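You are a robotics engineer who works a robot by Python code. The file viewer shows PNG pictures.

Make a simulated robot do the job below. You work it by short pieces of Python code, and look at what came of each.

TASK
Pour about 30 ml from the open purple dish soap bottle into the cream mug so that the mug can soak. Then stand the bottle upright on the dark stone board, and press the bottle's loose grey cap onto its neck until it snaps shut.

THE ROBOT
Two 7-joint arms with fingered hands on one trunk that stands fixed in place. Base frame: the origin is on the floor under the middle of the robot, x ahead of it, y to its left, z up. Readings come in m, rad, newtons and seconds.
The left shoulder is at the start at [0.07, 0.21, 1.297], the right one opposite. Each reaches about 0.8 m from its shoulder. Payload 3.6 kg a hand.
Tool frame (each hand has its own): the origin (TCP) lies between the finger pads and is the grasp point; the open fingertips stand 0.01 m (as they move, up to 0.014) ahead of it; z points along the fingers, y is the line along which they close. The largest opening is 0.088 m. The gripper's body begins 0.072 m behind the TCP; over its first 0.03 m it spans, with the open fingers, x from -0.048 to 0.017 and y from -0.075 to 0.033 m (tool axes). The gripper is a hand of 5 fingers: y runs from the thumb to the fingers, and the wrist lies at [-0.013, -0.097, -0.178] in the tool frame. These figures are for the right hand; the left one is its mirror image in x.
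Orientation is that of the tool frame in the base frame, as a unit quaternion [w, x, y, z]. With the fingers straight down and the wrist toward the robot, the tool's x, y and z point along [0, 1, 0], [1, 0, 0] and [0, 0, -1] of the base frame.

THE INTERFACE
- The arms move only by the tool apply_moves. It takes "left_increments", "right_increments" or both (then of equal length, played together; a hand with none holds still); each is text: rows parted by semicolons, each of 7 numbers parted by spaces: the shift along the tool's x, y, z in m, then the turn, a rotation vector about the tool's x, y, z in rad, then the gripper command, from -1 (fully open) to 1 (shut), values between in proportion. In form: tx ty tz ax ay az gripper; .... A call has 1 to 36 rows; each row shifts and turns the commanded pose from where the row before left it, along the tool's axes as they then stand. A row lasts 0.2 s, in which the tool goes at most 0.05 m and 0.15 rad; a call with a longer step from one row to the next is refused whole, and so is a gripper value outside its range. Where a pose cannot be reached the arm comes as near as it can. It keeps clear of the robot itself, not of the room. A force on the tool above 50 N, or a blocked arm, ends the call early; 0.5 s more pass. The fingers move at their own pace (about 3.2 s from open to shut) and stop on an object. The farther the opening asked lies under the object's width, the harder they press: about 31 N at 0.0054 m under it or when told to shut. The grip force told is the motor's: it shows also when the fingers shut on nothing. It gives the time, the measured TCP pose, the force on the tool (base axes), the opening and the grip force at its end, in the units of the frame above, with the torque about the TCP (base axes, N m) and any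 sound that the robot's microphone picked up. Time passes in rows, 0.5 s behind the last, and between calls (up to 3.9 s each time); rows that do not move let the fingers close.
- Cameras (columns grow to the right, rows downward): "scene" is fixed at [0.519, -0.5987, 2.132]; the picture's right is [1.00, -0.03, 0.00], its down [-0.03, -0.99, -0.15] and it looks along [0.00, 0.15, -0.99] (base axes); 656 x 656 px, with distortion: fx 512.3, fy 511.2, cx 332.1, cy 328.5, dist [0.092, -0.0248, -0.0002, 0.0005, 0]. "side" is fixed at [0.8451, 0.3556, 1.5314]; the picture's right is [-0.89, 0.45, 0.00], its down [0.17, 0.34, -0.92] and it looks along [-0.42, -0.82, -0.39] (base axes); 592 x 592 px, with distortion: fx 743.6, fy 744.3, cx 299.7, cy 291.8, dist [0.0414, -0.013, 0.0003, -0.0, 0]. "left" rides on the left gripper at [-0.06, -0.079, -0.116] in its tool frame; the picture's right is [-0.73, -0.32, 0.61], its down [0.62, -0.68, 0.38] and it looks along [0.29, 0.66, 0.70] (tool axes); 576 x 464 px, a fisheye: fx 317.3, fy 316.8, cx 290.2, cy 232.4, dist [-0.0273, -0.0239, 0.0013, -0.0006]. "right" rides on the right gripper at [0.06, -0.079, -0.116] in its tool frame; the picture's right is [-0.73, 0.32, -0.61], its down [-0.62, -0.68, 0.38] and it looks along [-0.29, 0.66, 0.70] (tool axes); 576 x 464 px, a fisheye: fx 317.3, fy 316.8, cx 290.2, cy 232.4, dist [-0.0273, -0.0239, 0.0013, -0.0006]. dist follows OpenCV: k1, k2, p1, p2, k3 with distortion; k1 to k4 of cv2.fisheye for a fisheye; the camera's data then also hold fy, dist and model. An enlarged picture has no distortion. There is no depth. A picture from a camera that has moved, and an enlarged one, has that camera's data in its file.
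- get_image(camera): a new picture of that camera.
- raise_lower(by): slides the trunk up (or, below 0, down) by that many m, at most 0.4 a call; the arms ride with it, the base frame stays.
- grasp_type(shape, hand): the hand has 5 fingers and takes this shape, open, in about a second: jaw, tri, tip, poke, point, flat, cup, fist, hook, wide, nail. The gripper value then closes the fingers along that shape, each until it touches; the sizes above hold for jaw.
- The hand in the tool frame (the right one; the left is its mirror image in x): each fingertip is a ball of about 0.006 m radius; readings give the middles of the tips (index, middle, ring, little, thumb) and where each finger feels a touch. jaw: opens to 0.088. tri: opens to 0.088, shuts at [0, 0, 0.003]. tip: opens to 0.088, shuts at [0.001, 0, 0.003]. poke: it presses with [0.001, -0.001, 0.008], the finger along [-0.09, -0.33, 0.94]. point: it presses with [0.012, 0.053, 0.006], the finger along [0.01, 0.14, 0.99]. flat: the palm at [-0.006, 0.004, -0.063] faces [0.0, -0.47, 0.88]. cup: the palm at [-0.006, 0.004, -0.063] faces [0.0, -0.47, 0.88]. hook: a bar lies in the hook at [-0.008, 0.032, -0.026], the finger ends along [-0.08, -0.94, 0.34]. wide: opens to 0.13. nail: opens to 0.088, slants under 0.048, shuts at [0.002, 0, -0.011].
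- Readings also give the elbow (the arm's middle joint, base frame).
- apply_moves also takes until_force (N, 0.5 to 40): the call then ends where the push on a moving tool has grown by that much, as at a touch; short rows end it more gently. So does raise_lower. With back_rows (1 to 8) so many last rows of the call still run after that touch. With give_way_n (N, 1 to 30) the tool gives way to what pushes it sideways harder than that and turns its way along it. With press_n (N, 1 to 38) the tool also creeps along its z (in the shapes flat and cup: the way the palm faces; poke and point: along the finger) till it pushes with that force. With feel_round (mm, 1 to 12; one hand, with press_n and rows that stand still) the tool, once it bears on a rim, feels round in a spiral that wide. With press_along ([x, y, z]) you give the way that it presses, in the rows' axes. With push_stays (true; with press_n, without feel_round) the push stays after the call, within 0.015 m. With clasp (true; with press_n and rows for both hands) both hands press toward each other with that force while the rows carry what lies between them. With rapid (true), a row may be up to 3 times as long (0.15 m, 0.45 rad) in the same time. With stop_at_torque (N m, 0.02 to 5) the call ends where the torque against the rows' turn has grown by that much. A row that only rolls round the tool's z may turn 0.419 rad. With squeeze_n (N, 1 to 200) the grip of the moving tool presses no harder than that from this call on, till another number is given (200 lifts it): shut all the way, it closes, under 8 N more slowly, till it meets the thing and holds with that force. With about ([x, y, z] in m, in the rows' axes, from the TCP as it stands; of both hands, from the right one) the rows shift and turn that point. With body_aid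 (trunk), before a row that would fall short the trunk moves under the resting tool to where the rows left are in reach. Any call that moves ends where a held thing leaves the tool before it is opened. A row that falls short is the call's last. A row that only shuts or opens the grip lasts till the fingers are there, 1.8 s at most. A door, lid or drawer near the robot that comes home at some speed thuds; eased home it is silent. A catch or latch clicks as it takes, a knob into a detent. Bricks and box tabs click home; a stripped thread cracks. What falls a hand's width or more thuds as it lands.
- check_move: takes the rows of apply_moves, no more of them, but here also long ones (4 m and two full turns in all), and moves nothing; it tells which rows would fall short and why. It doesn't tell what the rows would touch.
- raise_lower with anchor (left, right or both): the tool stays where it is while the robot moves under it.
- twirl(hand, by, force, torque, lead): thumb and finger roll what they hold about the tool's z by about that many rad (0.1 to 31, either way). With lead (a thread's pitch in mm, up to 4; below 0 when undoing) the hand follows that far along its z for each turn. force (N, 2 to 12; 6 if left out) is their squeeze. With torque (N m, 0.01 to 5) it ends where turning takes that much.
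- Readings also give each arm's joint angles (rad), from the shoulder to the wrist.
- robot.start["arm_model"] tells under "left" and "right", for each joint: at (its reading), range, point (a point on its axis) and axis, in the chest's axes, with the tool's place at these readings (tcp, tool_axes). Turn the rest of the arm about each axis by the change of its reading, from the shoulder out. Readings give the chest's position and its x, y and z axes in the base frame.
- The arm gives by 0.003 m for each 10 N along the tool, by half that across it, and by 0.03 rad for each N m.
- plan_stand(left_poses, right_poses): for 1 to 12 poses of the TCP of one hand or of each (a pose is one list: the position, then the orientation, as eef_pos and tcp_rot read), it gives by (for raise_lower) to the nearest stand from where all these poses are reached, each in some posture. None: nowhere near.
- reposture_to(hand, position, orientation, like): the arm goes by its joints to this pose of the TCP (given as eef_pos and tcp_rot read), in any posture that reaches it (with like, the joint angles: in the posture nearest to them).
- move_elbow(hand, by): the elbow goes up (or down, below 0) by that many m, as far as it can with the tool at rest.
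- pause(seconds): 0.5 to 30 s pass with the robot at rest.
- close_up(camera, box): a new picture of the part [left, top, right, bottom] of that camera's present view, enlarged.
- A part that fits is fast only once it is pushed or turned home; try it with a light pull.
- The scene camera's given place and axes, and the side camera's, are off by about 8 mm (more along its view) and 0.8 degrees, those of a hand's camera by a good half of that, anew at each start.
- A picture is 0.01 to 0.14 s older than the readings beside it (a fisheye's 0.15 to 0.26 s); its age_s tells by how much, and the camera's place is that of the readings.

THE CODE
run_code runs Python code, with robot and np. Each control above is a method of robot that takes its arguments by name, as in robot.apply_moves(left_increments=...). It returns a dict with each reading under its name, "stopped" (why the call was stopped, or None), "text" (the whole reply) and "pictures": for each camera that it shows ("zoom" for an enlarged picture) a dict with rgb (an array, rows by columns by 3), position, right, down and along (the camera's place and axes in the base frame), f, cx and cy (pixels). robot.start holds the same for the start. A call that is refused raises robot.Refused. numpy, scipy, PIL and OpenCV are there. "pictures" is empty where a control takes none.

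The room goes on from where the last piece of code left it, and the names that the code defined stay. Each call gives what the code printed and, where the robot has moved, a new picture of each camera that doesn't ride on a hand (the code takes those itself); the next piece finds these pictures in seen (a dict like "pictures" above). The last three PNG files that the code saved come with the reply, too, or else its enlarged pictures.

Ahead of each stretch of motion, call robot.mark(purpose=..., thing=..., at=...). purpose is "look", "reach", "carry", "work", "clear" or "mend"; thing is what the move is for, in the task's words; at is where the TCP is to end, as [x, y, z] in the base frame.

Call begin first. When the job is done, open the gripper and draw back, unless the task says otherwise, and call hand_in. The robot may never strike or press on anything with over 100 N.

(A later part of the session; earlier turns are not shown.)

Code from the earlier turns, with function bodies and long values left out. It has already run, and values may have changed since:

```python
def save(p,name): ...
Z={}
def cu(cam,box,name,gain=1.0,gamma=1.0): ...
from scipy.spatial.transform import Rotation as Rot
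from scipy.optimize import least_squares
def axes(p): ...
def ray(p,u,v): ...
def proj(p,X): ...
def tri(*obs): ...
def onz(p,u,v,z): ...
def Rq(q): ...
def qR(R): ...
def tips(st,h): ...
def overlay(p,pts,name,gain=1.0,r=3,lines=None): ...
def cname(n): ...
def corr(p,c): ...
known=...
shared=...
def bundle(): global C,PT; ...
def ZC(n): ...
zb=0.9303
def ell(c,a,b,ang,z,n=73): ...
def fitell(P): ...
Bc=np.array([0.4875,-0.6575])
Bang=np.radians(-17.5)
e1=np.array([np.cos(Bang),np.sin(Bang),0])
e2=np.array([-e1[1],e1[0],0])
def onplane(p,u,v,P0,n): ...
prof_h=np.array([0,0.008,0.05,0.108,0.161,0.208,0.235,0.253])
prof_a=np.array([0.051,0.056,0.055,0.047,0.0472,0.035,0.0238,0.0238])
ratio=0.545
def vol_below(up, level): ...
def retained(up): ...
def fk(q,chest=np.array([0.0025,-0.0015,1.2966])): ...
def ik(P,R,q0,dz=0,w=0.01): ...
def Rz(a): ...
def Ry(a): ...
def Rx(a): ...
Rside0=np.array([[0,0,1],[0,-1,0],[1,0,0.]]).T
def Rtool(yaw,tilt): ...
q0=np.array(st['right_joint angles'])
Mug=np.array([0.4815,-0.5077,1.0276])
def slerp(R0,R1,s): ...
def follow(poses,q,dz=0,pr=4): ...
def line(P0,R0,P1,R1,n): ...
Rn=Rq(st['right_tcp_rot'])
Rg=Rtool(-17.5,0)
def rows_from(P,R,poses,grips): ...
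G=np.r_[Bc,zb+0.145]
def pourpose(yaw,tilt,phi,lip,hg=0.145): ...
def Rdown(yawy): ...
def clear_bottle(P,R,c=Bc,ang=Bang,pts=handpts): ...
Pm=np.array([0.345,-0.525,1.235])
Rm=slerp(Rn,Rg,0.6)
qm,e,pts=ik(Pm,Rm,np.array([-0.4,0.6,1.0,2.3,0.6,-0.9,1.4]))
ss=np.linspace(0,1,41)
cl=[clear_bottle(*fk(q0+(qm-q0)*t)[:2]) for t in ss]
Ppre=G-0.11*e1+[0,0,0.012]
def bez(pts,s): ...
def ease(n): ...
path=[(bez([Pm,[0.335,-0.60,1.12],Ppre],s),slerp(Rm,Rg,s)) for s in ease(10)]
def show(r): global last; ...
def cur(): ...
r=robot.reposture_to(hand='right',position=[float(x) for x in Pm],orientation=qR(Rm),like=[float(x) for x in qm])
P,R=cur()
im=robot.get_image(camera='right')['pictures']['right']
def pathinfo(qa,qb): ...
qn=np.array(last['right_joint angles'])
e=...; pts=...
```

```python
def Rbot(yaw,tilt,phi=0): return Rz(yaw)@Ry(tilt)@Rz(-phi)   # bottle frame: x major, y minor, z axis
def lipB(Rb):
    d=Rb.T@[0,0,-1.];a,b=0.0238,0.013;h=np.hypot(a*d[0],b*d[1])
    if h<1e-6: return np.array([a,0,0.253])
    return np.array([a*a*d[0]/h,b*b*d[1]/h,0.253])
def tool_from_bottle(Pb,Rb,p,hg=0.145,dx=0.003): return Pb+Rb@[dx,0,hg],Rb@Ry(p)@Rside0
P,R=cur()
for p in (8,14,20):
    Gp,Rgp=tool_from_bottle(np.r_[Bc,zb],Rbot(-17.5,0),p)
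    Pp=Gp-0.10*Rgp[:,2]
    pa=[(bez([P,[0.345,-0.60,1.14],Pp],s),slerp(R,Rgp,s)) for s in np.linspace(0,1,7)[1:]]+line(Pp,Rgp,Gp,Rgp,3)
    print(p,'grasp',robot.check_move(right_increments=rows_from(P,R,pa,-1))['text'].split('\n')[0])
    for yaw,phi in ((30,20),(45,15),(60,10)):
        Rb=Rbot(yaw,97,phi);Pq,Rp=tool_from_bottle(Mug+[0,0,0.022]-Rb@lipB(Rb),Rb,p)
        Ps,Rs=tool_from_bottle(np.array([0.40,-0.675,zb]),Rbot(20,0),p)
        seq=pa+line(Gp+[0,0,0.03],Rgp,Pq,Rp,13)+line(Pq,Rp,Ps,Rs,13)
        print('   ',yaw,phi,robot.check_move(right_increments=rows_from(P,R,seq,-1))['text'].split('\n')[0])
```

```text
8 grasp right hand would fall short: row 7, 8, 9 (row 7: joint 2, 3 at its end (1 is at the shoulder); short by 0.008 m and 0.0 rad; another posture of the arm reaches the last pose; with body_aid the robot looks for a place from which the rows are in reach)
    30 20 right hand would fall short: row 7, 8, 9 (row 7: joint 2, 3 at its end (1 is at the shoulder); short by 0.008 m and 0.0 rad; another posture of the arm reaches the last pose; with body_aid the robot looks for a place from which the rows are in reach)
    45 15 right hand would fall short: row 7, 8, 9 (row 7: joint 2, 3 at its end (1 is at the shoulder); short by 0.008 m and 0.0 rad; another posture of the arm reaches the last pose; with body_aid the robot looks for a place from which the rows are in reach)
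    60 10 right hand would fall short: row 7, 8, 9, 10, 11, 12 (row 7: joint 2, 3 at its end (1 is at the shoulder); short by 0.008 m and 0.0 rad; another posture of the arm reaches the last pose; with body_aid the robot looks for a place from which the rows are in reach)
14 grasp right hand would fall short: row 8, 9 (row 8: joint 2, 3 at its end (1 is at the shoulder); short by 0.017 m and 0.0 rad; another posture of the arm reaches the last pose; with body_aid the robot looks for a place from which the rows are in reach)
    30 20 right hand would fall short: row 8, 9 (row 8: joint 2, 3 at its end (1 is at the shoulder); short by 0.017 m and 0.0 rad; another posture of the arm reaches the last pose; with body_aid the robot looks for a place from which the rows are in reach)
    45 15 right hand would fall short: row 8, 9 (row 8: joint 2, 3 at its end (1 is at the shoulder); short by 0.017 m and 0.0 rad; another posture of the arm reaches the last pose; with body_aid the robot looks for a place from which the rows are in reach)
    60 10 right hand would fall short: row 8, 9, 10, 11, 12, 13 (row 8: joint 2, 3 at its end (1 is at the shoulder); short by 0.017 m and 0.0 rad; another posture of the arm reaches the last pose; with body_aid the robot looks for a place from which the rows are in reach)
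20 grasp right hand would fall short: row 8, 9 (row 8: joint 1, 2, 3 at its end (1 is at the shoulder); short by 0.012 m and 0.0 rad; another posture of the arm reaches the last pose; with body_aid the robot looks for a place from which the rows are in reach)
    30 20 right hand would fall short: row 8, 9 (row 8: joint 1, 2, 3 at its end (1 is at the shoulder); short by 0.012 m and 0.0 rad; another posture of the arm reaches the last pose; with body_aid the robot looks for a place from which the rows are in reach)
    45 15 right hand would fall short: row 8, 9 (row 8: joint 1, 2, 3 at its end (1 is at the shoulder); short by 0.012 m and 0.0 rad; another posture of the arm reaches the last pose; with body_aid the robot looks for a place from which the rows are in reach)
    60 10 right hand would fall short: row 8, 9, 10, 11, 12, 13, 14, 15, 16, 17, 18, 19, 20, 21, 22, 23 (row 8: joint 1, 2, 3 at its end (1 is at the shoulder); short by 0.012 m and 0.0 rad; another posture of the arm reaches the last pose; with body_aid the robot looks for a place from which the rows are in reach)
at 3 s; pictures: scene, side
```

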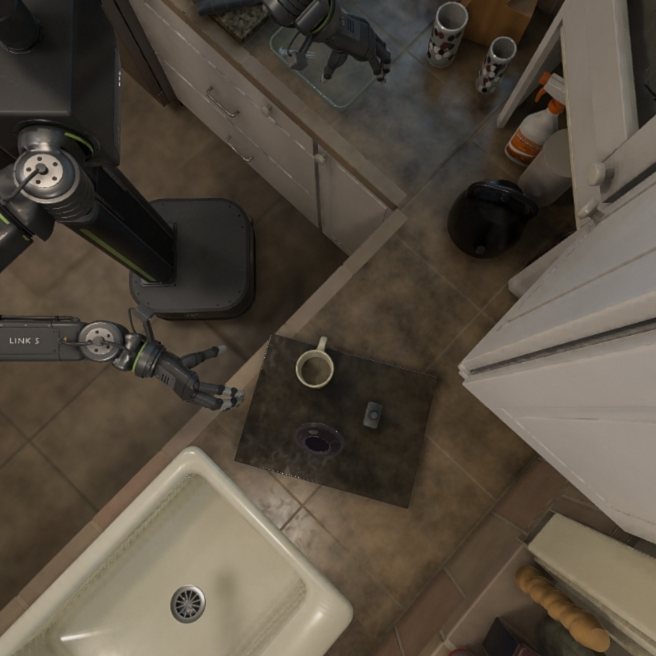

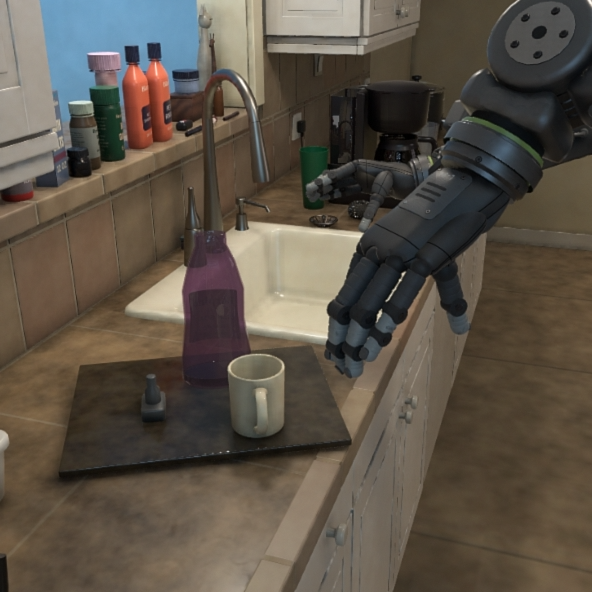

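```python
def chk(seq,dz=0,g=-1):
    P,R=cur()
    return robot.check_move(right_increments=rows_from(P,R,[(a-[0,0,dz],b) for a,b in seq],g))['text'].split('\n')[0][:170]
P,R=cur()
for dz in (-0.06,-0.10):
  for p in (0,8):
    Gp,Rgp=tool_from_bottle(np.r_[Bc,zb],Rbot(-17.5,0),p)
    Pp=Gp-0.10*Rgp[:,2]
    pa=[(bez([P+[0,0,dz],[0.345,-0.60,1.11],Pp],s),slerp(R,Rgp,s)) for s in np.linspace(0,1,7)[1:]]+line(Pp,Rgp,Gp,Rgp,3)
    for yaw,phi in ((20,20),(35,20),(50,15)):
        Rb=Rbot(yaw,98,phi);Pq,Rp=tool_from_bottle(Mug+[0,0,0.022]-Rb@lipB(Rb),Rb,p)
        Ps,Rs=tool_from_bottle(np.array([0.40,-0.675,zb]),Rbot(20,0),p)
        seq=pa+line(Gp+[0,0,0.03],Rgp,Pq,Rp,13)+line(Pq,Rp,Ps,Rs,13)
        print(dz,p,yaw,phi,chk(seq,dz))
        if yaw==35: follow(seq[:9],qn,dz,pr=99);qq=follow(seq[:22],qn,dz,pr=99);follow(seq[22:],qq,dz,pr=99)
```

```text
-0.06 0 20 20 right hand would fall short: row 8, 9, 10, 11 (row 8: joint 1, 2, 3 at its end (1 is at the shoulder); short by 0.007 m and 0.0 rad; another posture of the arm reaches th
-0.06 0 35 20 right hand would fall short: row 8, 9, 10, 11 (row 8: joint 1, 2, 3 at its end (1 is at the shoulder); short by 0.007 m and 0.0 rad; another posture of the arm reaches th
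8 [ 0.4904 -0.6584  1.0753] [ 2.97  2.48 -2.57  1.73 -0.37 -0.6   2.53] 0.293 elb [ 0.05 -0.41  1.  ] wr [ 0.31 -0.53  1.07]
21 [ 0.3935 -0.5637  1.0844] [ 1.62  1.8  -1.68  2.17  0.53 -1.41  1.36] 0.015 elb [ 0.03 -0.52  1.23] wr [ 0.31 -0.44  1.22]
12 [ 0.4028 -0.674   1.0753] [ 1.97  2.01 -2.31  1.45  1.02  0.42  1.96] 0.001 elb [-0.02 -0.5   1.18] wr [ 0.2  -0.64  1.06]
-0.06 0 50 15 right hand would fall short: row 8, 9, 10 (row 8: joint 1, 2, 3 at its end (1 is at the shoulder); short by 0.007 m and 0.0 rad; another posture of the arm reaches the la
-0.06 8 20 20 right hand would fall short: row 9 (row 9: joint 1, 3 at its end (1 is at the shoulder); short by 0.035 m and 0.0 rad; another posture of the arm reaches the last pose; w
-0.06 8 35 20 right hand would fall short: row 9 (row 9: joint 1, 3 at its end (1 is at the shoulder); short by 0.035 m and 0.0 rad; another posture of the arm reaches the last pose; w
8 [ 0.4904 -0.6584  1.0753] [ 2.42  1.89 -2.57  1.78 -0.1  -0.91  3.  ] 0.329 elb [ 0.04 -0.51  1.16] wr [ 0.32 -0.53  1.12]
21 [ 0.3935 -0.5637  1.0844] [ 0.35  1.86 -0.61  2.15  0.63 -1.41  1.57] 0.009 elb [ 0.07 -0.51  1.31] wr [ 0.33 -0.42  1.22]
12 [ 0.4028 -0.674   1.0753] [ 2.09  2.09 -2.24  1.5   0.29  0.2   2.51] 0.001 elb [-0.04 -0.49  1.16] wr [ 0.2  -0.64  1.09]
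-0.06 8 50 15 right hand would fall short: row 9 (row 9: joint 1, 3 at its end (1 is at the shoulder); short by 0.035 m and 0.0 rad; another posture of the arm reaches the last pose; w
-0.1 0 20 20 right hand would fall short: row 9, 10, 11 (row 9: joint 1, 3 at its end (1 is at the shoulder); short by 0.033 m and 0.0 rad; another posture of the arm reaches the last
-0.1 0 35 20 right hand would fall short: row 9, 10 (row 9: joint 1, 3 at its end (1 is at the shoulder); short by 0.033 m and 0.0 rad; another posture of the arm reaches the last pos
8 [ 0.4904 -0.6584  1.0753] [ 2.56  1.99 -2.57  1.81 -0.22 -0.88  3.  ] 0.314 elb [ 0.03 -0.5   1.09] wr [ 0.32 -0.52  1.09]
21 [ 0.3935 -0.5637  1.0844] [ 1.18  1.82 -1.17  2.17  0.66 -1.41  1.35] 0.012 elb [ 0.03 -0.51  1.23] wr [ 0.31 -0.44  1.22]
12 [ 0.4028 -0.674   1.0753] [ 1.83  2.02 -2.11  1.52  0.99  0.34  2.02] 0.001 elb [-0.03 -0.5   1.15] wr [ 0.2  -0.64  1.06]
-0.1 0 50 15 right hand would fall short: row 9, 10 (row 9: joint 1, 3 at its end (1 is at the shoulder); short by 0.033 m and 0.0 rad; another posture of the arm reaches the last pos
-0.1 8 20 20 right hand would fall short: row 9 (row 9: joint 3, 7 at its end (1 is at the shoulder); short by 0.024 m and 0.0 rad; another posture of the arm reaches the last pose; w
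-0.1 8 35 20 right hand would fall short: row 9 (row 9: joint 3, 7 at its end (1 is at the shoulder); short by 0.024 m and 0.0 rad; another posture of the arm reaches the last pose; w
8 [ 0.4904 -0.6584  1.0753] [ 2.47  1.86 -2.57  1.79 -0.09 -0.98  3.  ] 0.159 elb [ 0.05 -0.51  1.13] wr [ 0.34 -0.52  1.1 ]
21 [ 0.3935 -0.5637  1.0844] [ 0.35  1.93 -0.52  2.15  0.74 -1.41  1.51] 0.003 elb [ 0.06 -0.5   1.3 ] wr [ 0.33 -0.42  1.22]
12 [ 0.4028 -0.674   1.0753] [ 1.76  2.03 -2.    1.56  0.69  0.2   2.26] 0.001 elb [-0.04 -0.5   1.16] wr [ 0.2  -0.64  1.09]
-0.1 8 50 15 right hand would fall short: row 9 (row 9: joint 3, 7 at its end (1 is at the shoulder); short by 0.024 m and 0.0 rad; another posture of the arm reaches the last pose; w
at 3 s; pictures: scene, side
```

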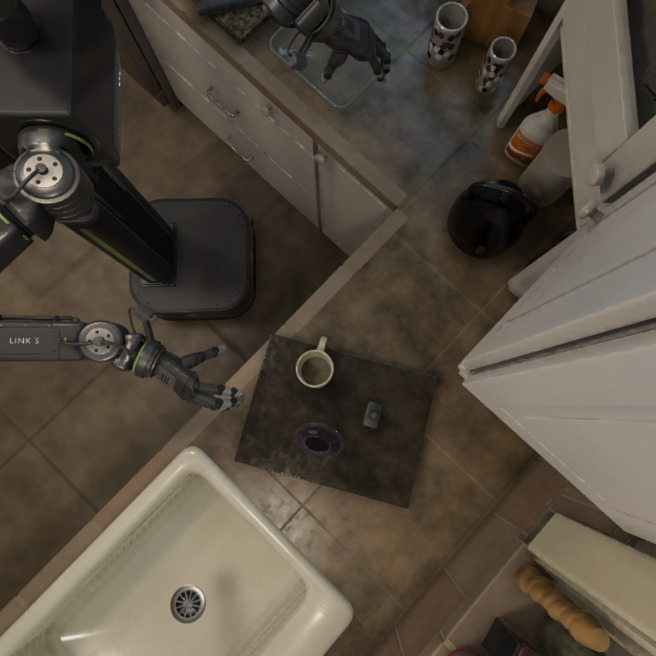

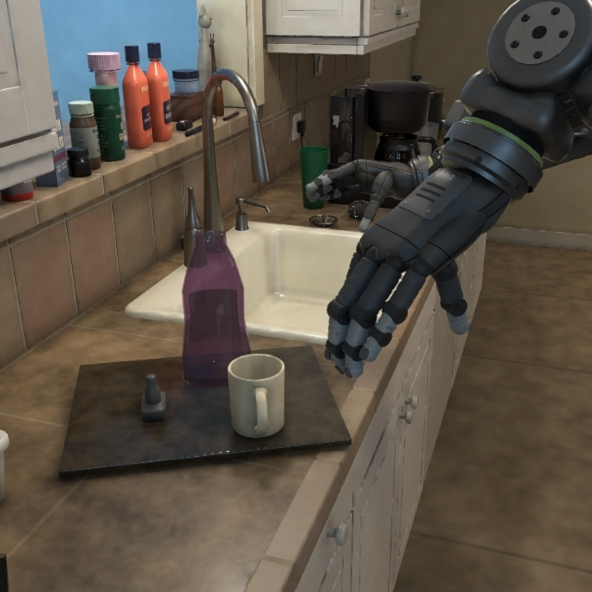

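```python
import time,itertools
P,R=cur();t0=time.time();ok=[]
for pv,zv,fw,p in itertools.product((35,50,65),(1.17,1.24),(-0.02,0.01),(0,10)):
    Gp,Rgp=tool_from_bottle(np.r_[Bc,zb],Rbot(-17.5,0),p)
    V=np.r_[Bc,zv]+fw*e1;Rv=Rtool(-17.5,pv)
    pa=[(bez([P,np.r_[Bc,1.235]-0.12*e1,V],s),slerp(R,Rv,s)) for s in np.linspace(0,1,13)[1:]]+line(V,Rv,Gp,Rgp,12)
    print(pv,zv,fw,p,chk(pa))
print(time.time()-t0)
```

```text
35 1.17 -0.02 0 right hand would fall short: row 18, 19, 20, 21, 22, 23, 24 (row 18: joint 3, 7 at its end (1 is at the shoulder); short by 0.009 m and 0.052 rad; another posture of the 
35 1.17 -0.02 10 right hand would fall short: row 19, 20, 21, 22, 23, 24 (row 19: joint 3, 7 at its end (1 is at the shoulder); short by 0.009 m and 0.035 rad; another posture of the arm 
35 1.17 0.01 0 right hand would fall short: row 16, 17, 18, 19, 20, 21, 22, 23, 24 (row 16: joint 7 at its end (1 is at the shoulder); short by 0.004 m and 0.017 rad; another posture of
35 1.17 0.01 10 right hand would fall short: row 17, 18, 19, 20, 21, 22, 23, 24 (row 17: joint 7 at its end (1 is at the shoulder); short by 0.004 m and 0.017 rad; another posture of the
35 1.24 -0.02 0 right hand would fall short: row 19, 20, 21, 22, 23, 24 (row 19: joint 3, 7 at its end (1 is at the shoulder); short by 0.009 m and 0.035 rad; another posture of the arm 
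35 1.24 -0.02 10 right hand would fall short: row 20, 21, 22, 23, 24 (row 20: joint 3, 7 at its end (1 is at the shoulder); short by 0.009 m and 0.017 rad; another posture of the arm reac
35 1.24 0.01 0 right hand would fall short: row 19, 20, 21, 22, 23, 24 (row 19: joint 3, 7 at its end (1 is at the shoulder); short by 0.015 m and 0.052 rad; another posture of the arm 
35 1.24 0.01 10 right hand would fall short: row 20, 21, 22, 23, 24 (row 20: joint 3, 7 at its end (1 is at the shoulder); short by 0.015 m and 0.035 rad; another posture of the arm reac
50 1.17 -0.02 0 right hand would fall short: row 19, 20, 21, 22, 23, 24 (row 19: joint 3, 7 at its end (1 is at the shoulder); short by 0.006 m and 0.035 rad; another posture of the arm 
50 1.17 -0.02 10 right hand would fall short: row 19, 20, 21, 22, 23, 24 (row 19: joint 7 at its end (1 is at the shoulder); short by 0.005 m and 0.035 rad; another posture of the arm rea
50 1.17 0.01 0 every row is in reach
50 1.17 0.01 10 every row is in reach
50 1.24 -0.02 0 right hand would fall short: row 19, 21, 22, 23, 24 (row 19: joint 7 at its end (1 is at the shoulder); short by 0.011 m and 0.052 rad; another posture of the arm reaches
50 1.24 -0.02 10 right hand would fall short: row 20, 22, 23, 24 (row 20: joint 7 at its end (1 is at the shoulder); short by 0.012 m and 0.052 rad; another posture of the arm reaches the
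50 1.24 0.01 0 every row is in reach
50 1.24 0.01 10 every row is in reach
65 1.17 -0.02 0 every row is in reach
65 1.17 -0.02 10 every row is in reach
65 1.17 0.01 0 every row is in reach
65 1.17 0.01 10 every row is in reach
65 1.24 -0.02 0 right hand would fall short: row 20, 22, 23, 24 (row 20: joint 7 at its end (1 is at the shoulder); short by 0.012 m and 0.087 rad; another posture of the arm reaches the
65 1.24 -0.02 10 right hand would fall short: row 21, 22, 23, 24 (row 21: joint 7 at its end (1 is at the shoulder); short by 0.012 m and 0.07 rad; another posture of the arm reaches the 
65 1.24 0.01 0 every row is in reach
65 1.24 0.01 10 every row is in reach
14.080441236495972
at 3 s; pictures: scene, side
```

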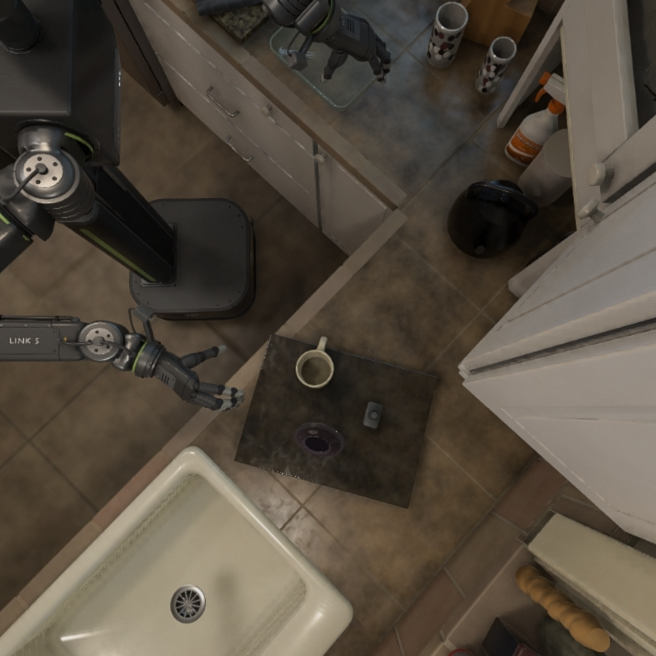

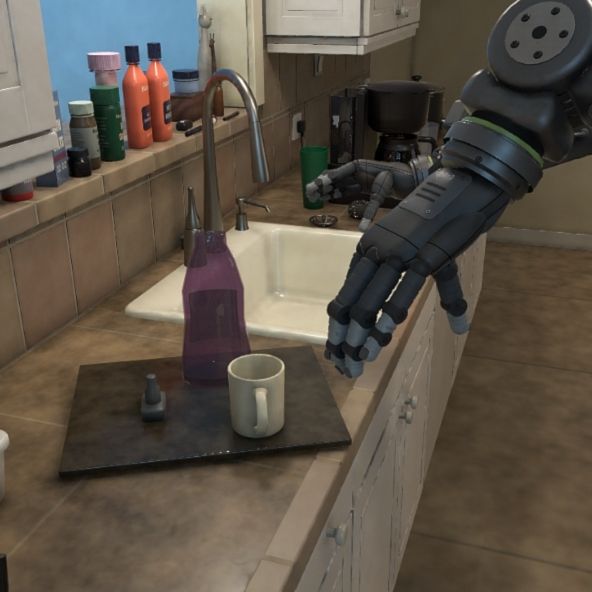

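```python
handpts=np.array([[x,y,z] for x in (-0.048,-0.03,-0.014,0.003,0.02) for y,z in ((0.044,0.008),(0.044,-0.02),(0.035,-0.045),(0.02,-0.06),(0.004,-0.063),(-0.015,-0.07),(-0.035,-0.075),(0.02,-0.1),(-0.02,-0.1),(-0.06,-0.1))]+[[x,y,z] for x in (-0.012,0.012) for y,z in ((-0.044,0.008),(-0.042,-0.02),(-0.032,-0.045),(-0.022,-0.065))])
P,R=cur()
V=np.r_[Bc,1.212]+0.008*e1;Rv=Rtool(-17.5,58)
pa=[(bez([P,np.r_[Bc,1.24]-0.10*e1,V],s),slerp(R,Rv,s)) for s in ease(11)]
print([round(float(clear_bottle(a,b,pts=handpts)),3) for a,b in pa])
pg=5
Gp,Rgp=tool_from_bottle(np.r_[Bc,zb],Rbot(-17.5,0),pg,dx=0.001)
pb=[(bez([V,np.r_[Bc,1.15]-0.022*e1,Gp-0.02*e1+[0,0,0.01],Gp],s),slerp(Rv,Rgp,min(1,s*1.1))) for s in ease(14)]
print([round(float(clear_bottle(a,b,pts=handpts)),3) for a,b in pb])
c=chk(pa+pb);print(c)
assert c.startswith('every')
def go(poses,g,start=None,**kw):
    global CMD
    P,R=start if start is not None else cur()
    r=robot.apply_moves(right_increments=rows_from(P,R,poses,g),**kw);show(r);CMD=poses[-1]
    P,R=cur();print(' err mm',(P-CMD[0])*1000,'deg',np.degrees(Rot.from_matrix(R@CMD[1].T).as_rotvec()))
    return r
robot.mark(purpose='reach',thing='purple dish soap bottle',at=[float(x) for x in Gp])
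r=go(pa,-1)
print(chk(pb))
im=robot.get_image(camera='right')['pictures']['right'];Z['r_via']=im
overlay(corr(im,C['right']),[PT['captop']],'r_via',1.4,lines=[ell(Mug,0.04,0.04,0,Mug[2]),ell(PT['neck'],0.0238,0.013,Bang,1.183)])
Tv=tips(last,'right')
cu('side',[150,160,270,280],'s_via');overlay(ZC('s_via'),Tv,'s_via',1.6)
cu('scene',[270,385,380,495],'t_via');overlay(ZC('t_via'),Tv,'t_via',1.6)
```

```text
[0.128, 0.119, 0.107, 0.092, 0.077, 0.064, 0.054, 0.046, 0.04, 0.036, 0.033]
[0.032, 0.031, 0.031, 0.029, 0.026, 0.024, 0.022, 0.019, 0.019, 0.018, 0.018, 0.018, 0.017, 0.015]
every row is in reach
t 6.6 stopped None
  right_eef_pos [0.4972, -0.6601, 1.212]
  right_tcp_rot [0.041, 0.95, -0.145, 0.273]
  right_force [0.1, -0.5, -0.3]
  right_wrist_torque [0.0, -0.04, 0.0]
  right_opening 0.088
  right_gripper_force 0.1
  right_shape jaw
  right_fingertips [[0.0049, 0.0493, 0.0013], [-0.0091, 0.0501, 0.0024], [-0.0228, 0.0494, 0.0004], [-0.0361, 0.0474, -0.0157], [0.0005, -0.0491, 0.0006]]
  right_joint angles [-0.335, 1.916, 0.166, 1.477, 1.086, -1.218, 2.255]
  right_elbow [0.1333, -0.4985, 1.3928]
  right joints allow a turn about the tool's z of [1.047, -2.793]
  chest position [0.0037, -0.0027, 1.297]
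 err mm [ 2.0703 -0.1944  0.    ] deg [ 0.053  -0.0741  0.1645]
every row is in reach
at 7 s; pictures: scene, side, r_via.png, s_via.png, t_via.png
```

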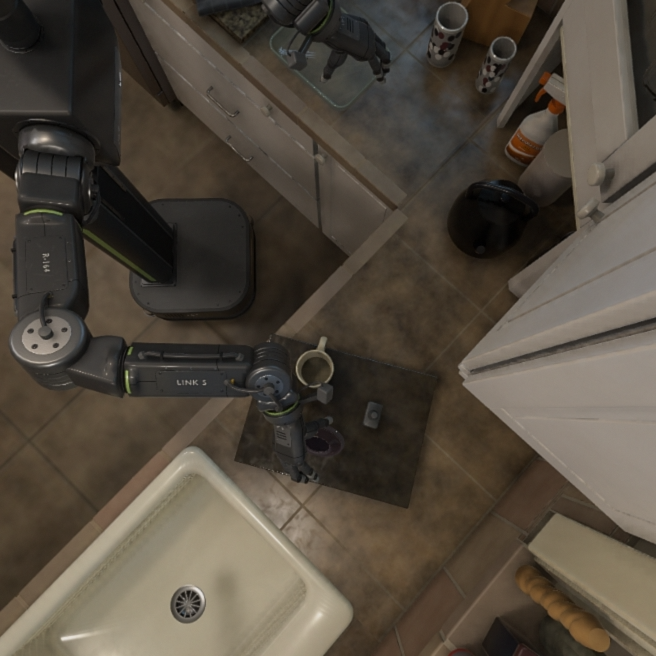

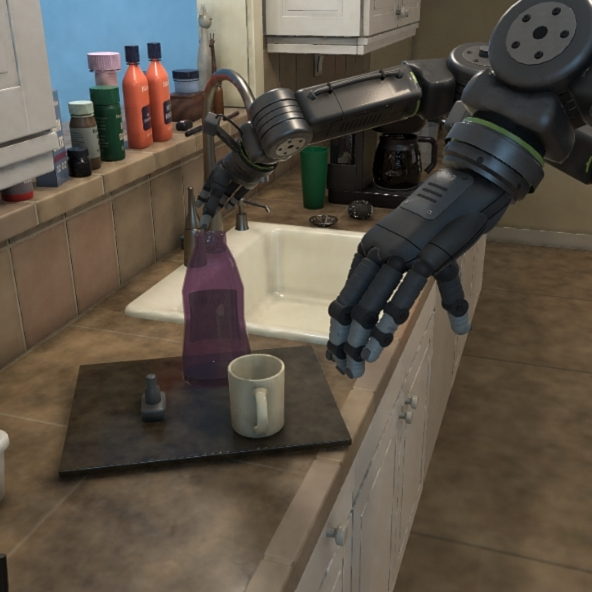

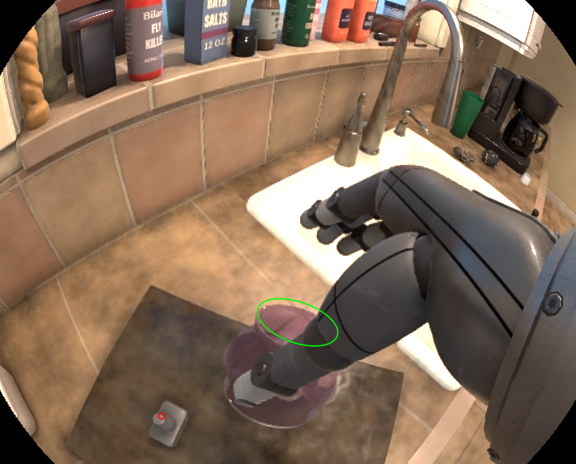

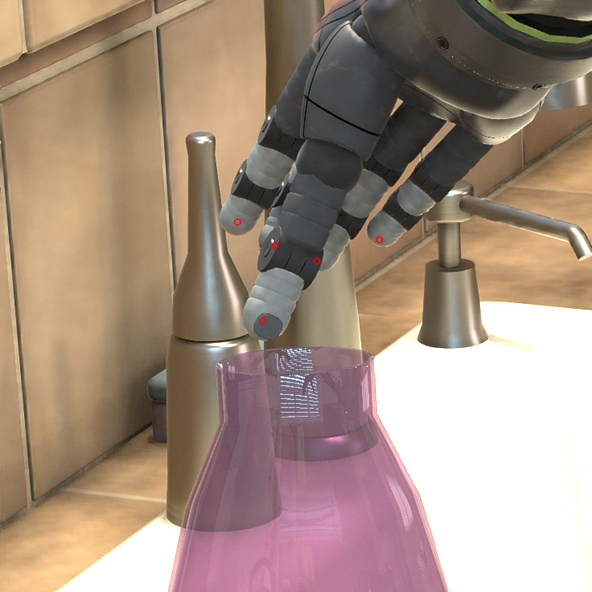

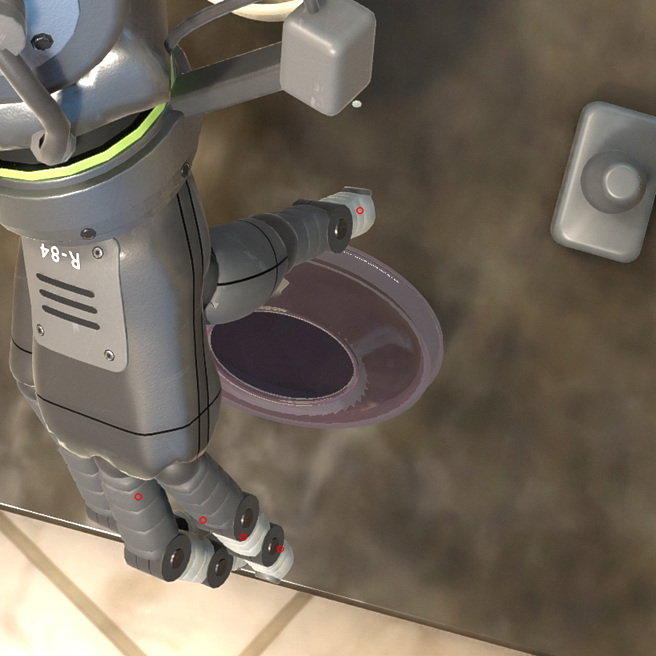

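```python
st_via=last
cu('right',[235,275,335,375],'r_neck',1.5)
cu('right',[50,270,240,460],'r_b2',1.5)
cu('right',[135,390,205,460],'r_cap2',1.5)
P,R=cur()
pb=[(bez([P,np.r_[Bc,1.15]-0.022*e1,Gp-0.02*e1+[0,0,0.01],Gp],s),slerp(R,Rgp,min(1,s*1.05))) for s in ease(14)]
for yaw,phi in ((20,20),(35,20),(50,15),(60,10)):
    Rb=Rbot(yaw,98,phi);Pq,Rp=tool_from_bottle(Mug+[0,0,0.022]-Rb@lipB(Rb),Rb,pg)
    Ps,Rs=tool_from_bottle(np.array([0.40,-0.675,zb]),Rbot(20,0),pg)
    print(yaw,phi,chk(pb+line(Gp+[0,0,0.03],Rgp,Pq,Rp,11)+line(Pq,Rp,Ps,Rs,11)))
```

```text
20 20 right hand would fall short: row 22, 23, 24, 25, 26, 27 (row 22: joint 1, 6 at its end (1 is at the shoulder); short by 0.012 m and 0.14 rad; another posture of the arm r
35 20 right hand would fall short: row 25 (row 25: joint 1, 6 at its end (1 is at the shoulder); short by 0.009 m and 0.105 rad; another posture of the arm reaches the last pos
50 15 every row is in reach
60 10 every row is in reach
at 7 s; pictures: scene, side, r_neck.png, r_b2.png, r_cap2.png
```

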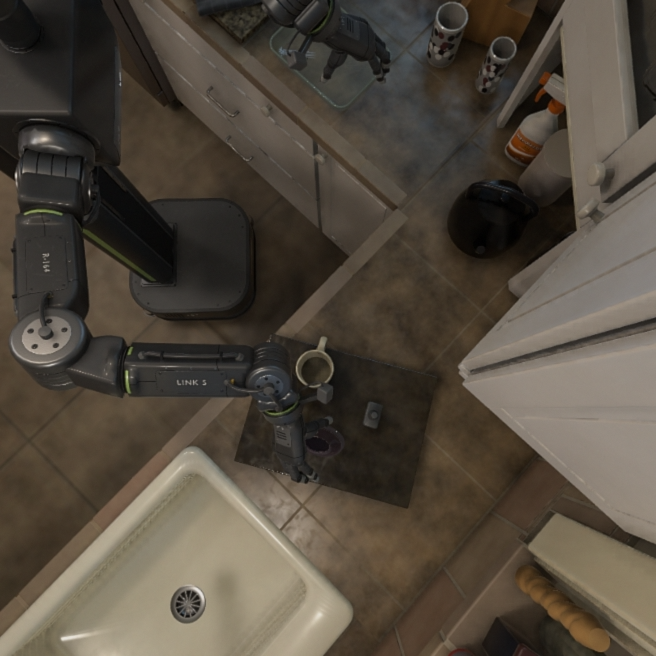

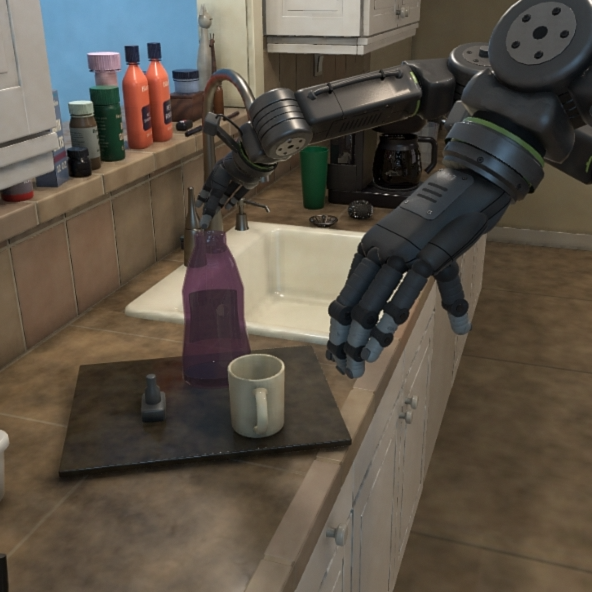

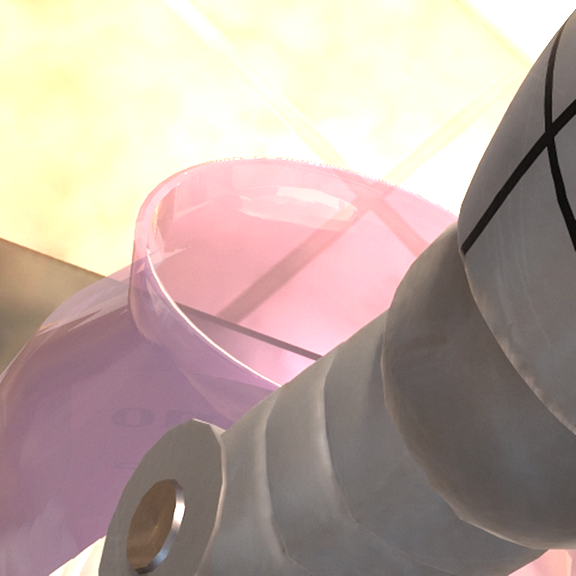

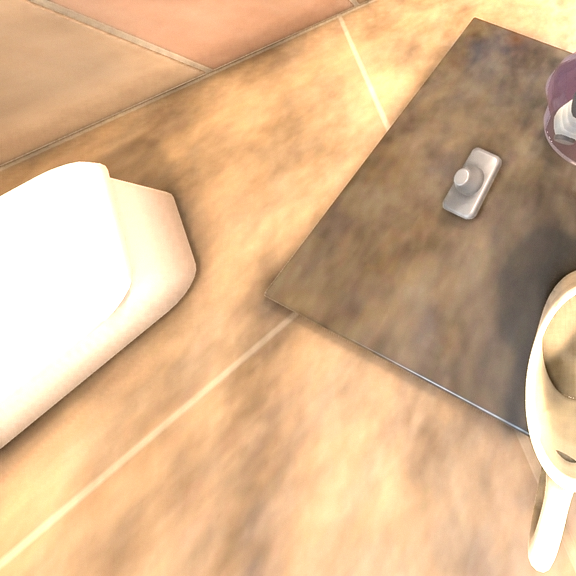

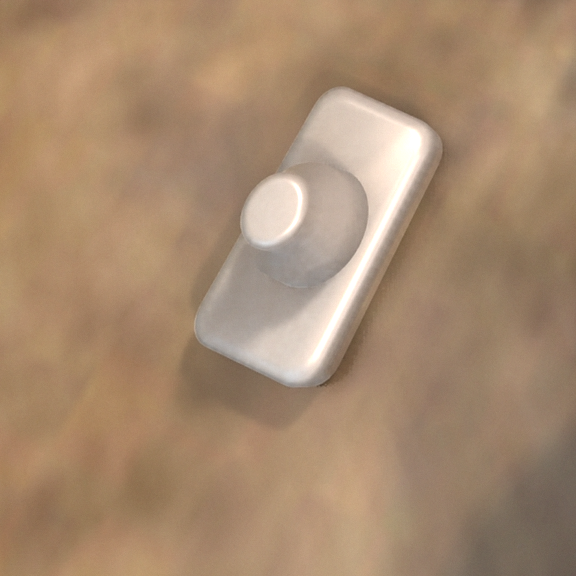

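```python
known+= [('s_via',Tv[0],(236,218)),('s_via',Tv[3],(385,231)),('s_via',Tv[4],(265,320)),('t_via',Tv[4],(357,211)),('t_via',Tv[0],(276,560))]
shared['captop'].append(('r_cap2',272,211));shared['c3'].append(('r_b2',475,18));shared['c2'].append(('r_b2',265,295))
# neck centre in r_neck from its outline
rn=ZC('r_neck');obs=np.array([(137,225),(150,192),(190,167),(270,158),(350,172),(410,192),(455,215),(150,275),(200,335),(270,385)],float)
E=proj(rn,ell(PT['neck'],0.0238,0.013,Bang,PT['neck'][2],721))
s=least_squares(lambda d:np.linalg.norm(obs[:,None]-(E+d)[None],axis=2).min(1),[-10,40.]);print(s.x,s.fun)
uv=proj(rn,PT['neck'])[0]+s.x;shared['neck'].append(('r_neck',uv[0],uv[1]))
bundle()
Bc=PT['neck'][:2].copy();zb=float(np.mean([PT[k][2] for k in ('c1','c2','c3','c4')]));Mug=PT['mug'].copy();print(Bc,zb,Mug)
```

```text
[-7.1602 36.8808] [0.7471 0.4014 0.4948 0.7615 0.8803 2.5719 2.9494 1.0026 1.4467 6.1954]
{'scene': array([-0.0044,  0.0008,  0.0131,  0.0067,  0.0017, -0.0055]), 'side': array([ 0.0072, -0.0033,  0.004 , -0.0025, -0.0096,  0.0013]), 'right': array([-0.0026,  0.0015, -0.0023,  0.0037, -0.0002,  0.0015])}
{'c1': array([ 0.3786, -0.4144,  0.9317]), 'c2': array([ 0.7606, -0.5243,  0.9315]), 'c3': array([ 0.6779, -0.8103,  0.932 ]), 'c4': array([ 0.2973, -0.6982,  0.9323]), 'captop': array([ 0.6088, -0.6069,  0.9938]), 'mug': array([ 0.4837, -0.5054,  1.0285]), 'neck': array([ 0.4897, -0.6536,  1.1833]), 'k1': array([ 0.7157, -0.1333,  0.9177]), 'k2': array([ 0.716 , -0.0739,  0.9182]), 'k3': array([ 0.5817, -0.2688,  0.9133]), 'k4': array([0.622 , 0.0219, 0.9139])}
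[-0.9  0.2  1.6  0.8  0.2 -0.7  1.4 -0.7  0.5 -0.3 -1.2  0.2 -0.9  0.5 -0.5  0.8 -0.   0.3  0.8  0.9 -0.8  0.5  0.1  0.4  0.7 -0.4 -0.2 -1.   0.8
 -1.5 -0.3 -0.4 -0.4 -0.1 -0.8  1.2  0.6  0.3 -0.8  1.2 -0.1 -0.4 -0.1  1.3  0.  -0.4 -0.4 -0.7  0.2  0.2  0.9  0.   0.2 -0.2  0.6 -1.2 -0.4 -1.9
  0.2 -0.3 -1.   0.6 -0.1  0.4 -0.8  0.2  0.8 -0.  -1.2  0.6 -1.   1.1 -0.1  0.5  0.2  0.6  0.8 -1.   0.5  0.3  1.  -0.9 -0.6 -0.7 -0.6  1.4  0.3
 -0.   0.5  0.  -0.1 -0.2  0.1 -0.5  0.2  0.4  0.1 -1.1  0.4  0.8 -0.2  0.5 -0.2 -0.5  0.   0.8 -0.3 -0.5 -0.3 -0.7  0.2  0.8]
[[0.0008 0.0007 0.0013]
 [0.0007 0.0007 0.0012]
 [0.0007 0.0009 0.0011]]
[ 0.4897 -0.6536] 0.9318675161173632 [ 0.4837 -0.5054  1.0285]
at 7 s; pictures: none, as the robot has not moved
```

```python
Bc=np.array([0.4893,-0.6540]);zb=0.9312
Gp,Rgp=tool_from_bottle(np.r_[Bc,zb],Rbot(-17.5,0),pg,dx=0.001)
P,R=cur()
pb=[(bez([P,np.r_[Bc,1.15]-0.022*e1,Gp-0.02*e1+[0,0,0.01],Gp],s),slerp(R,Rgp,min(1,s*1.05))) for s in ease(16)]
c=chk(pb);print(c);assert c.startswith('every')
robot.mark(purpose='reach',thing='purple dish soap bottle',at=[float(x) for x in Gp])
r=go(pb,-1)
save(robot.get_image(camera='right')['pictures']['right'],'r.png')
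cu('side',[150,215,340,405],'s_g',1.6)
cu('scene',[250,370,380,500],'t_g',1.8)
```

```text
every row is in reach
t 10.6 stopped None
  right_eef_pos [0.4868, -0.6546, 1.0773]
  right_tcp_rot [0.102, 0.731, -0.112, 0.666]
  right_force [0.5, -0.2, -0.5]
  right_wrist_torque [-0.03, 0.01, 0.0]
  right_opening 0.088
  right_gripper_force 0.1
  right_shape jaw
  right_fingertips [[0.0049, 0.0493, 0.0013], [-0.0091, 0.0501, 0.0024], [-0.0228, 0.0494, 0.0004], [-0.0361, 0.0474, -0.0157], [0.0005, -0.0491, 0.0006]]
  right_joint angles [-0.072, 0.578, 0.459, 1.606, -0.599, -0.644, 2.632]
  right_elbow [0.0814, -0.3914, 1.0446]
  right joints allow a turn about the tool's z of [2.269, -0.349]
  chest position [0.0029, -0.0007, 1.2961]
 err mm [-3.4537 -0.2993  1.1   ] deg [0.1018 0.3123 0.0815]
at 11 s; pictures: scene, side, r.png, s_g.png, t_g.png
```

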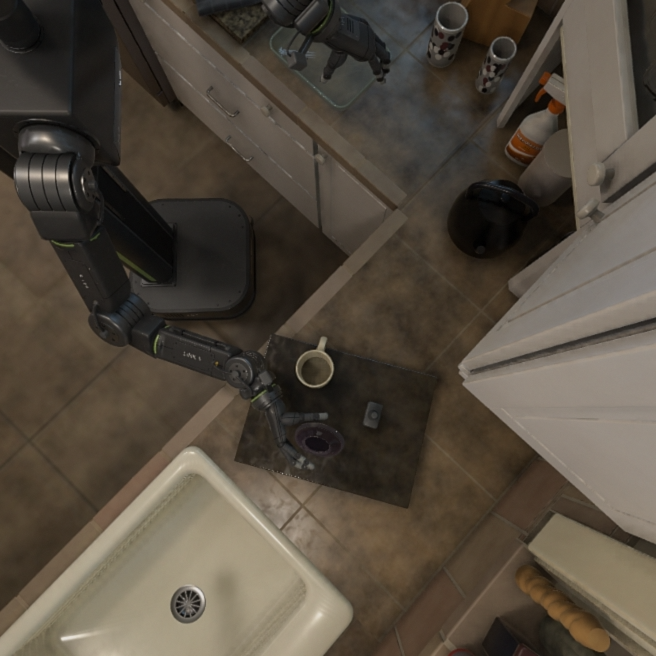

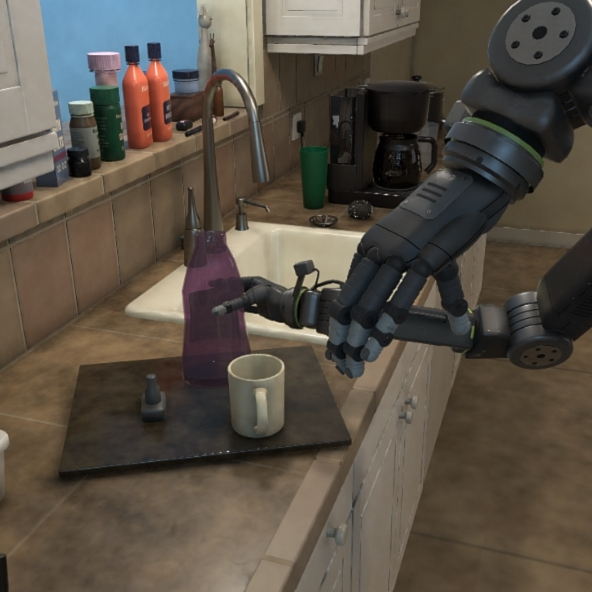

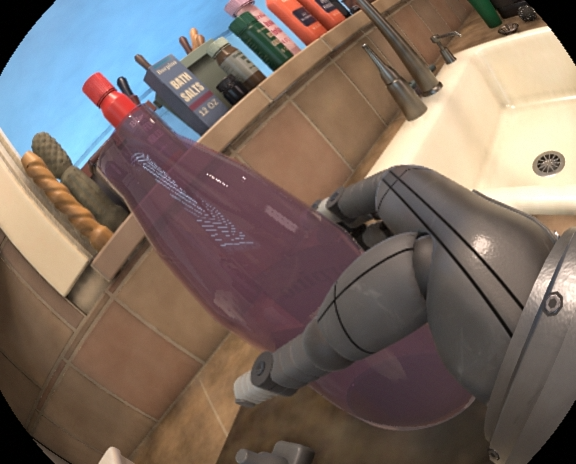

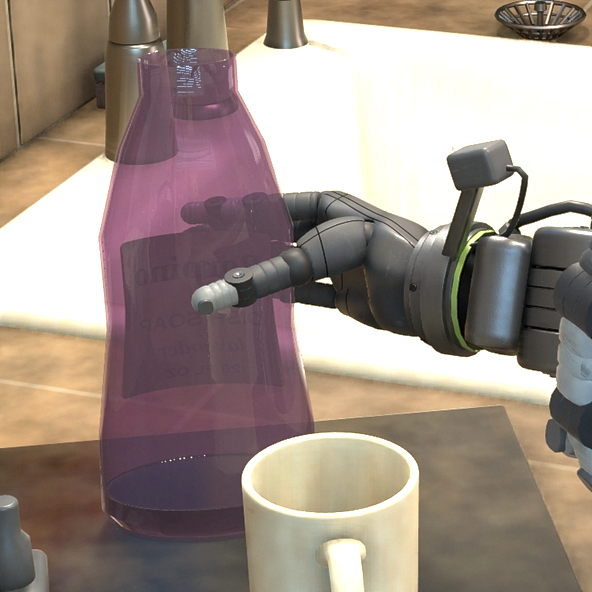

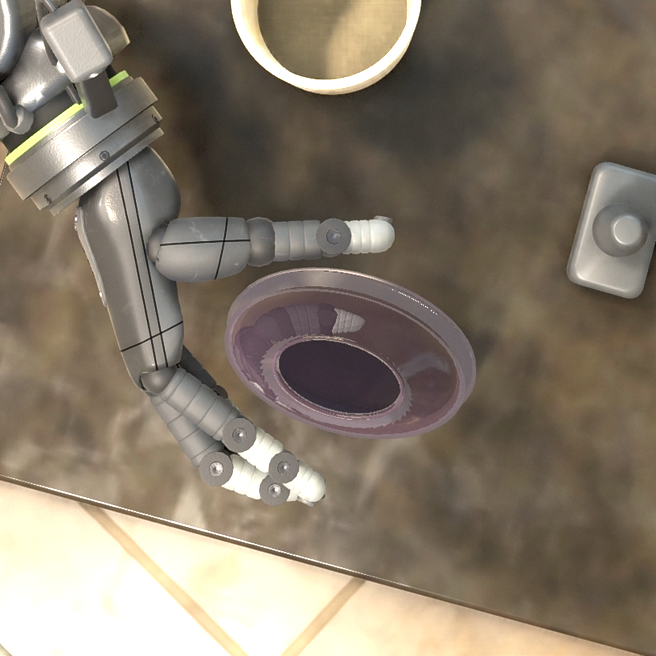

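```python
cu('right',[320,320,490,464],'r_liq0',2)
robot.mark(purpose='reach',thing='purple dish soap bottle',at=[float(x) for x in Gp])
P,R=cur()
Pg=np.r_[Bc,P[2]]
r=go([(Pg,R)]+[(Pg,R)]*2,[-0.6,1,1],squeeze_n=22)
save(robot.get_image(camera='right')['pictures']['right'],'r.png')
cu('side',[150,215,340,405],'s_g',1.6)
cu('scene',[250,370,380,500],'t_g',1.8)
```

```text
t 12.9 stopped None
  left_mean force [0.1, -0.29, 0.08]
  right_eef_pos [0.4894, -0.6532, 1.0766]
  right_tcp_rot [0.103, 0.731, -0.111, 0.666]
  right_force [0.4, -0.6, -0.5]
  right_mean force [-0.21, 0.27, 0.0]
  right_wrist_torque [-0.07, 0.05, 0.01]
  right_opening 0.0416
  right_gripper_force 22.7
  right_shape jaw
  right_fingertips [[0.0049, 0.0296, 0.003], [-0.0094, 0.0291, 0.0031], [-0.0231, 0.0287, 0.0002], [-0.0362, 0.0281, -0.0104], [-0.0006, -0.0296, 0.0029]]
  right_touch [[0.0046, 0.0261, 0.0034], [-0.0093, 0.025, 0.0025], [-0.0229, 0.0248, -0.0007], [-0.0362, 0.0243, -0.0088], [-0.0001, -0.0245, 0.0025]]
  right_joint angles [-0.049, 0.553, 0.473, 1.602, -0.599, -0.63, 2.594]
  right_elbow [0.084, -0.3859, 1.0394]
  right joints allow a turn about the tool's z of [2.269, -0.349]
  chest position [0.0028, -0.0009, 1.2958]
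 err mm [ 0.1  0.8 -0.7] deg [-0.1599  0.0245  0.0074]
at 13 s; pictures: scene, side, r.png, s_g.png, t_g.png
```

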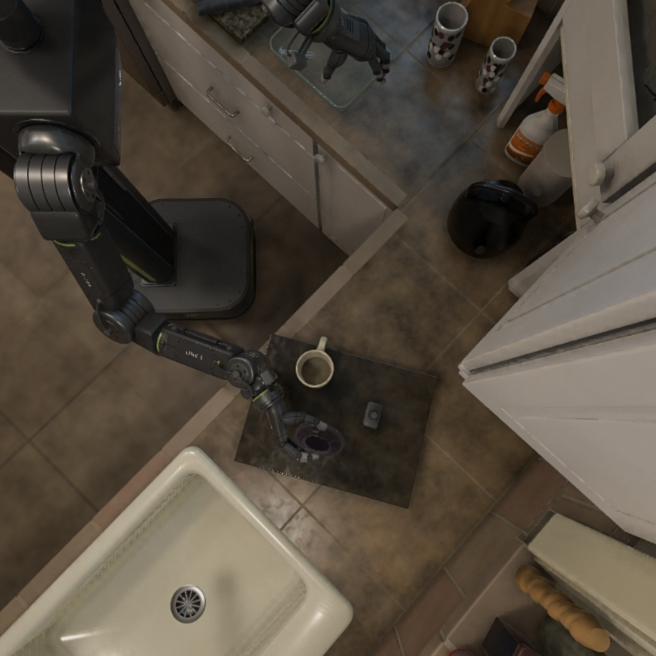

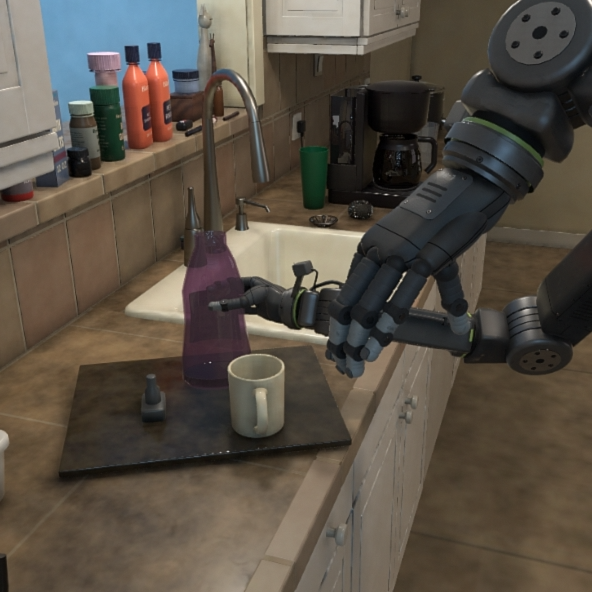

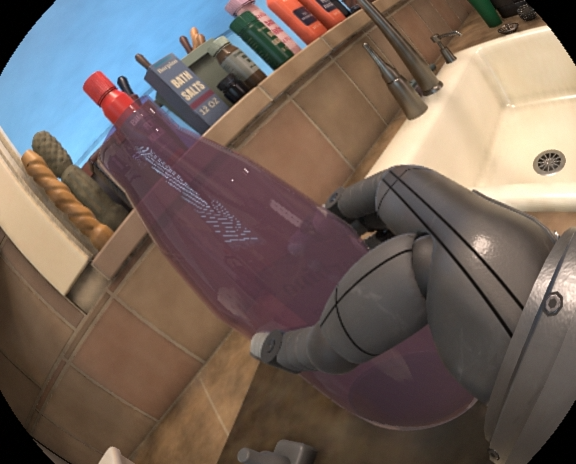

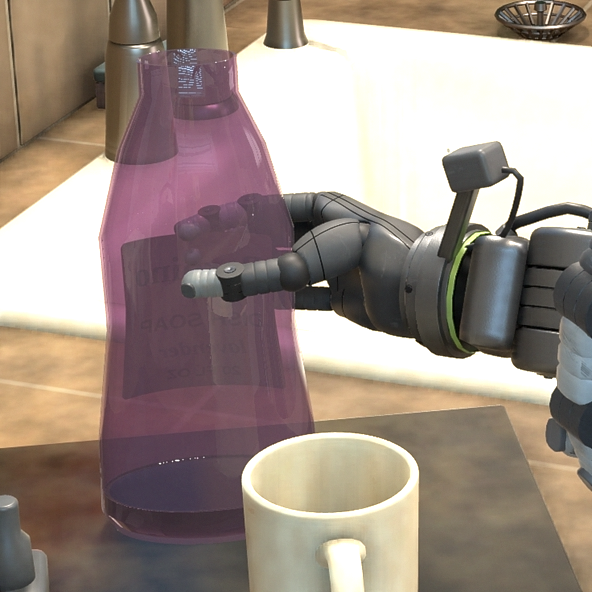

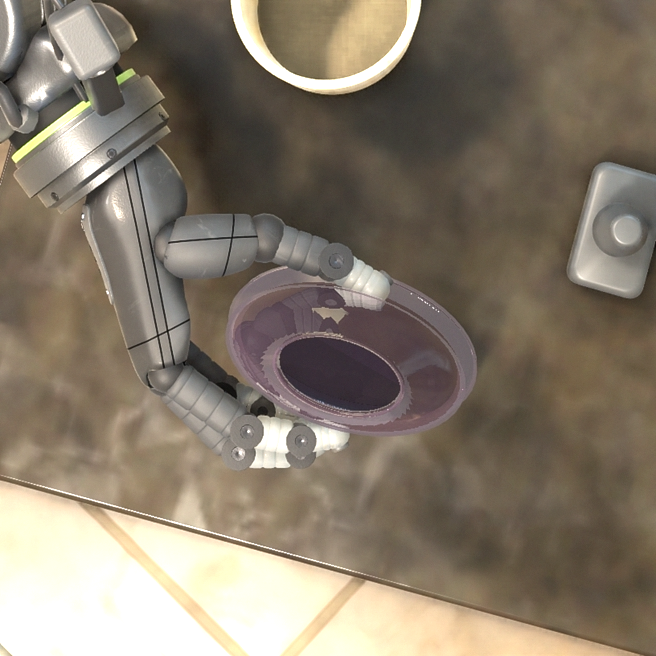

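```python
def bottle_lines(Pb,Rb,hh=(0,0.008,0.05,0.108,0.161,0.208,0.235,0.253)):
    return [Pb+ell([0,0],np.interp(h,prof_h,prof_a),np.interp(h,prof_h,prof_a)*ratio,0,h)@Rb.T for h in hh]
cu('scene',[280,402,360,482],'t_g2',2)
cu('side',[135,215,325,405],'s_g2',2)
Z['r_g']=robot.get_image(camera='right')['pictures']['right']
Pb0=np.array([0.4893,-0.6535,zb]);Rb0=Rbot(-21.5,0)
overlay(ZC('t_g2'),None,'o1',2,lines=bottle_lines(Pb0,Rb0,(0.008,0.161,0.253)))
overlay(ZC('s_g2'),None,'o2',1.7,lines=bottle_lines(Pb0,Rb0))
overlay(ZC('r_g'),None,'o3',1.7,lines=bottle_lines(Pb0,Rb0))
st_g=last
```

```text
at 13 s; pictures: o1.png, o2.png, o3.png
```

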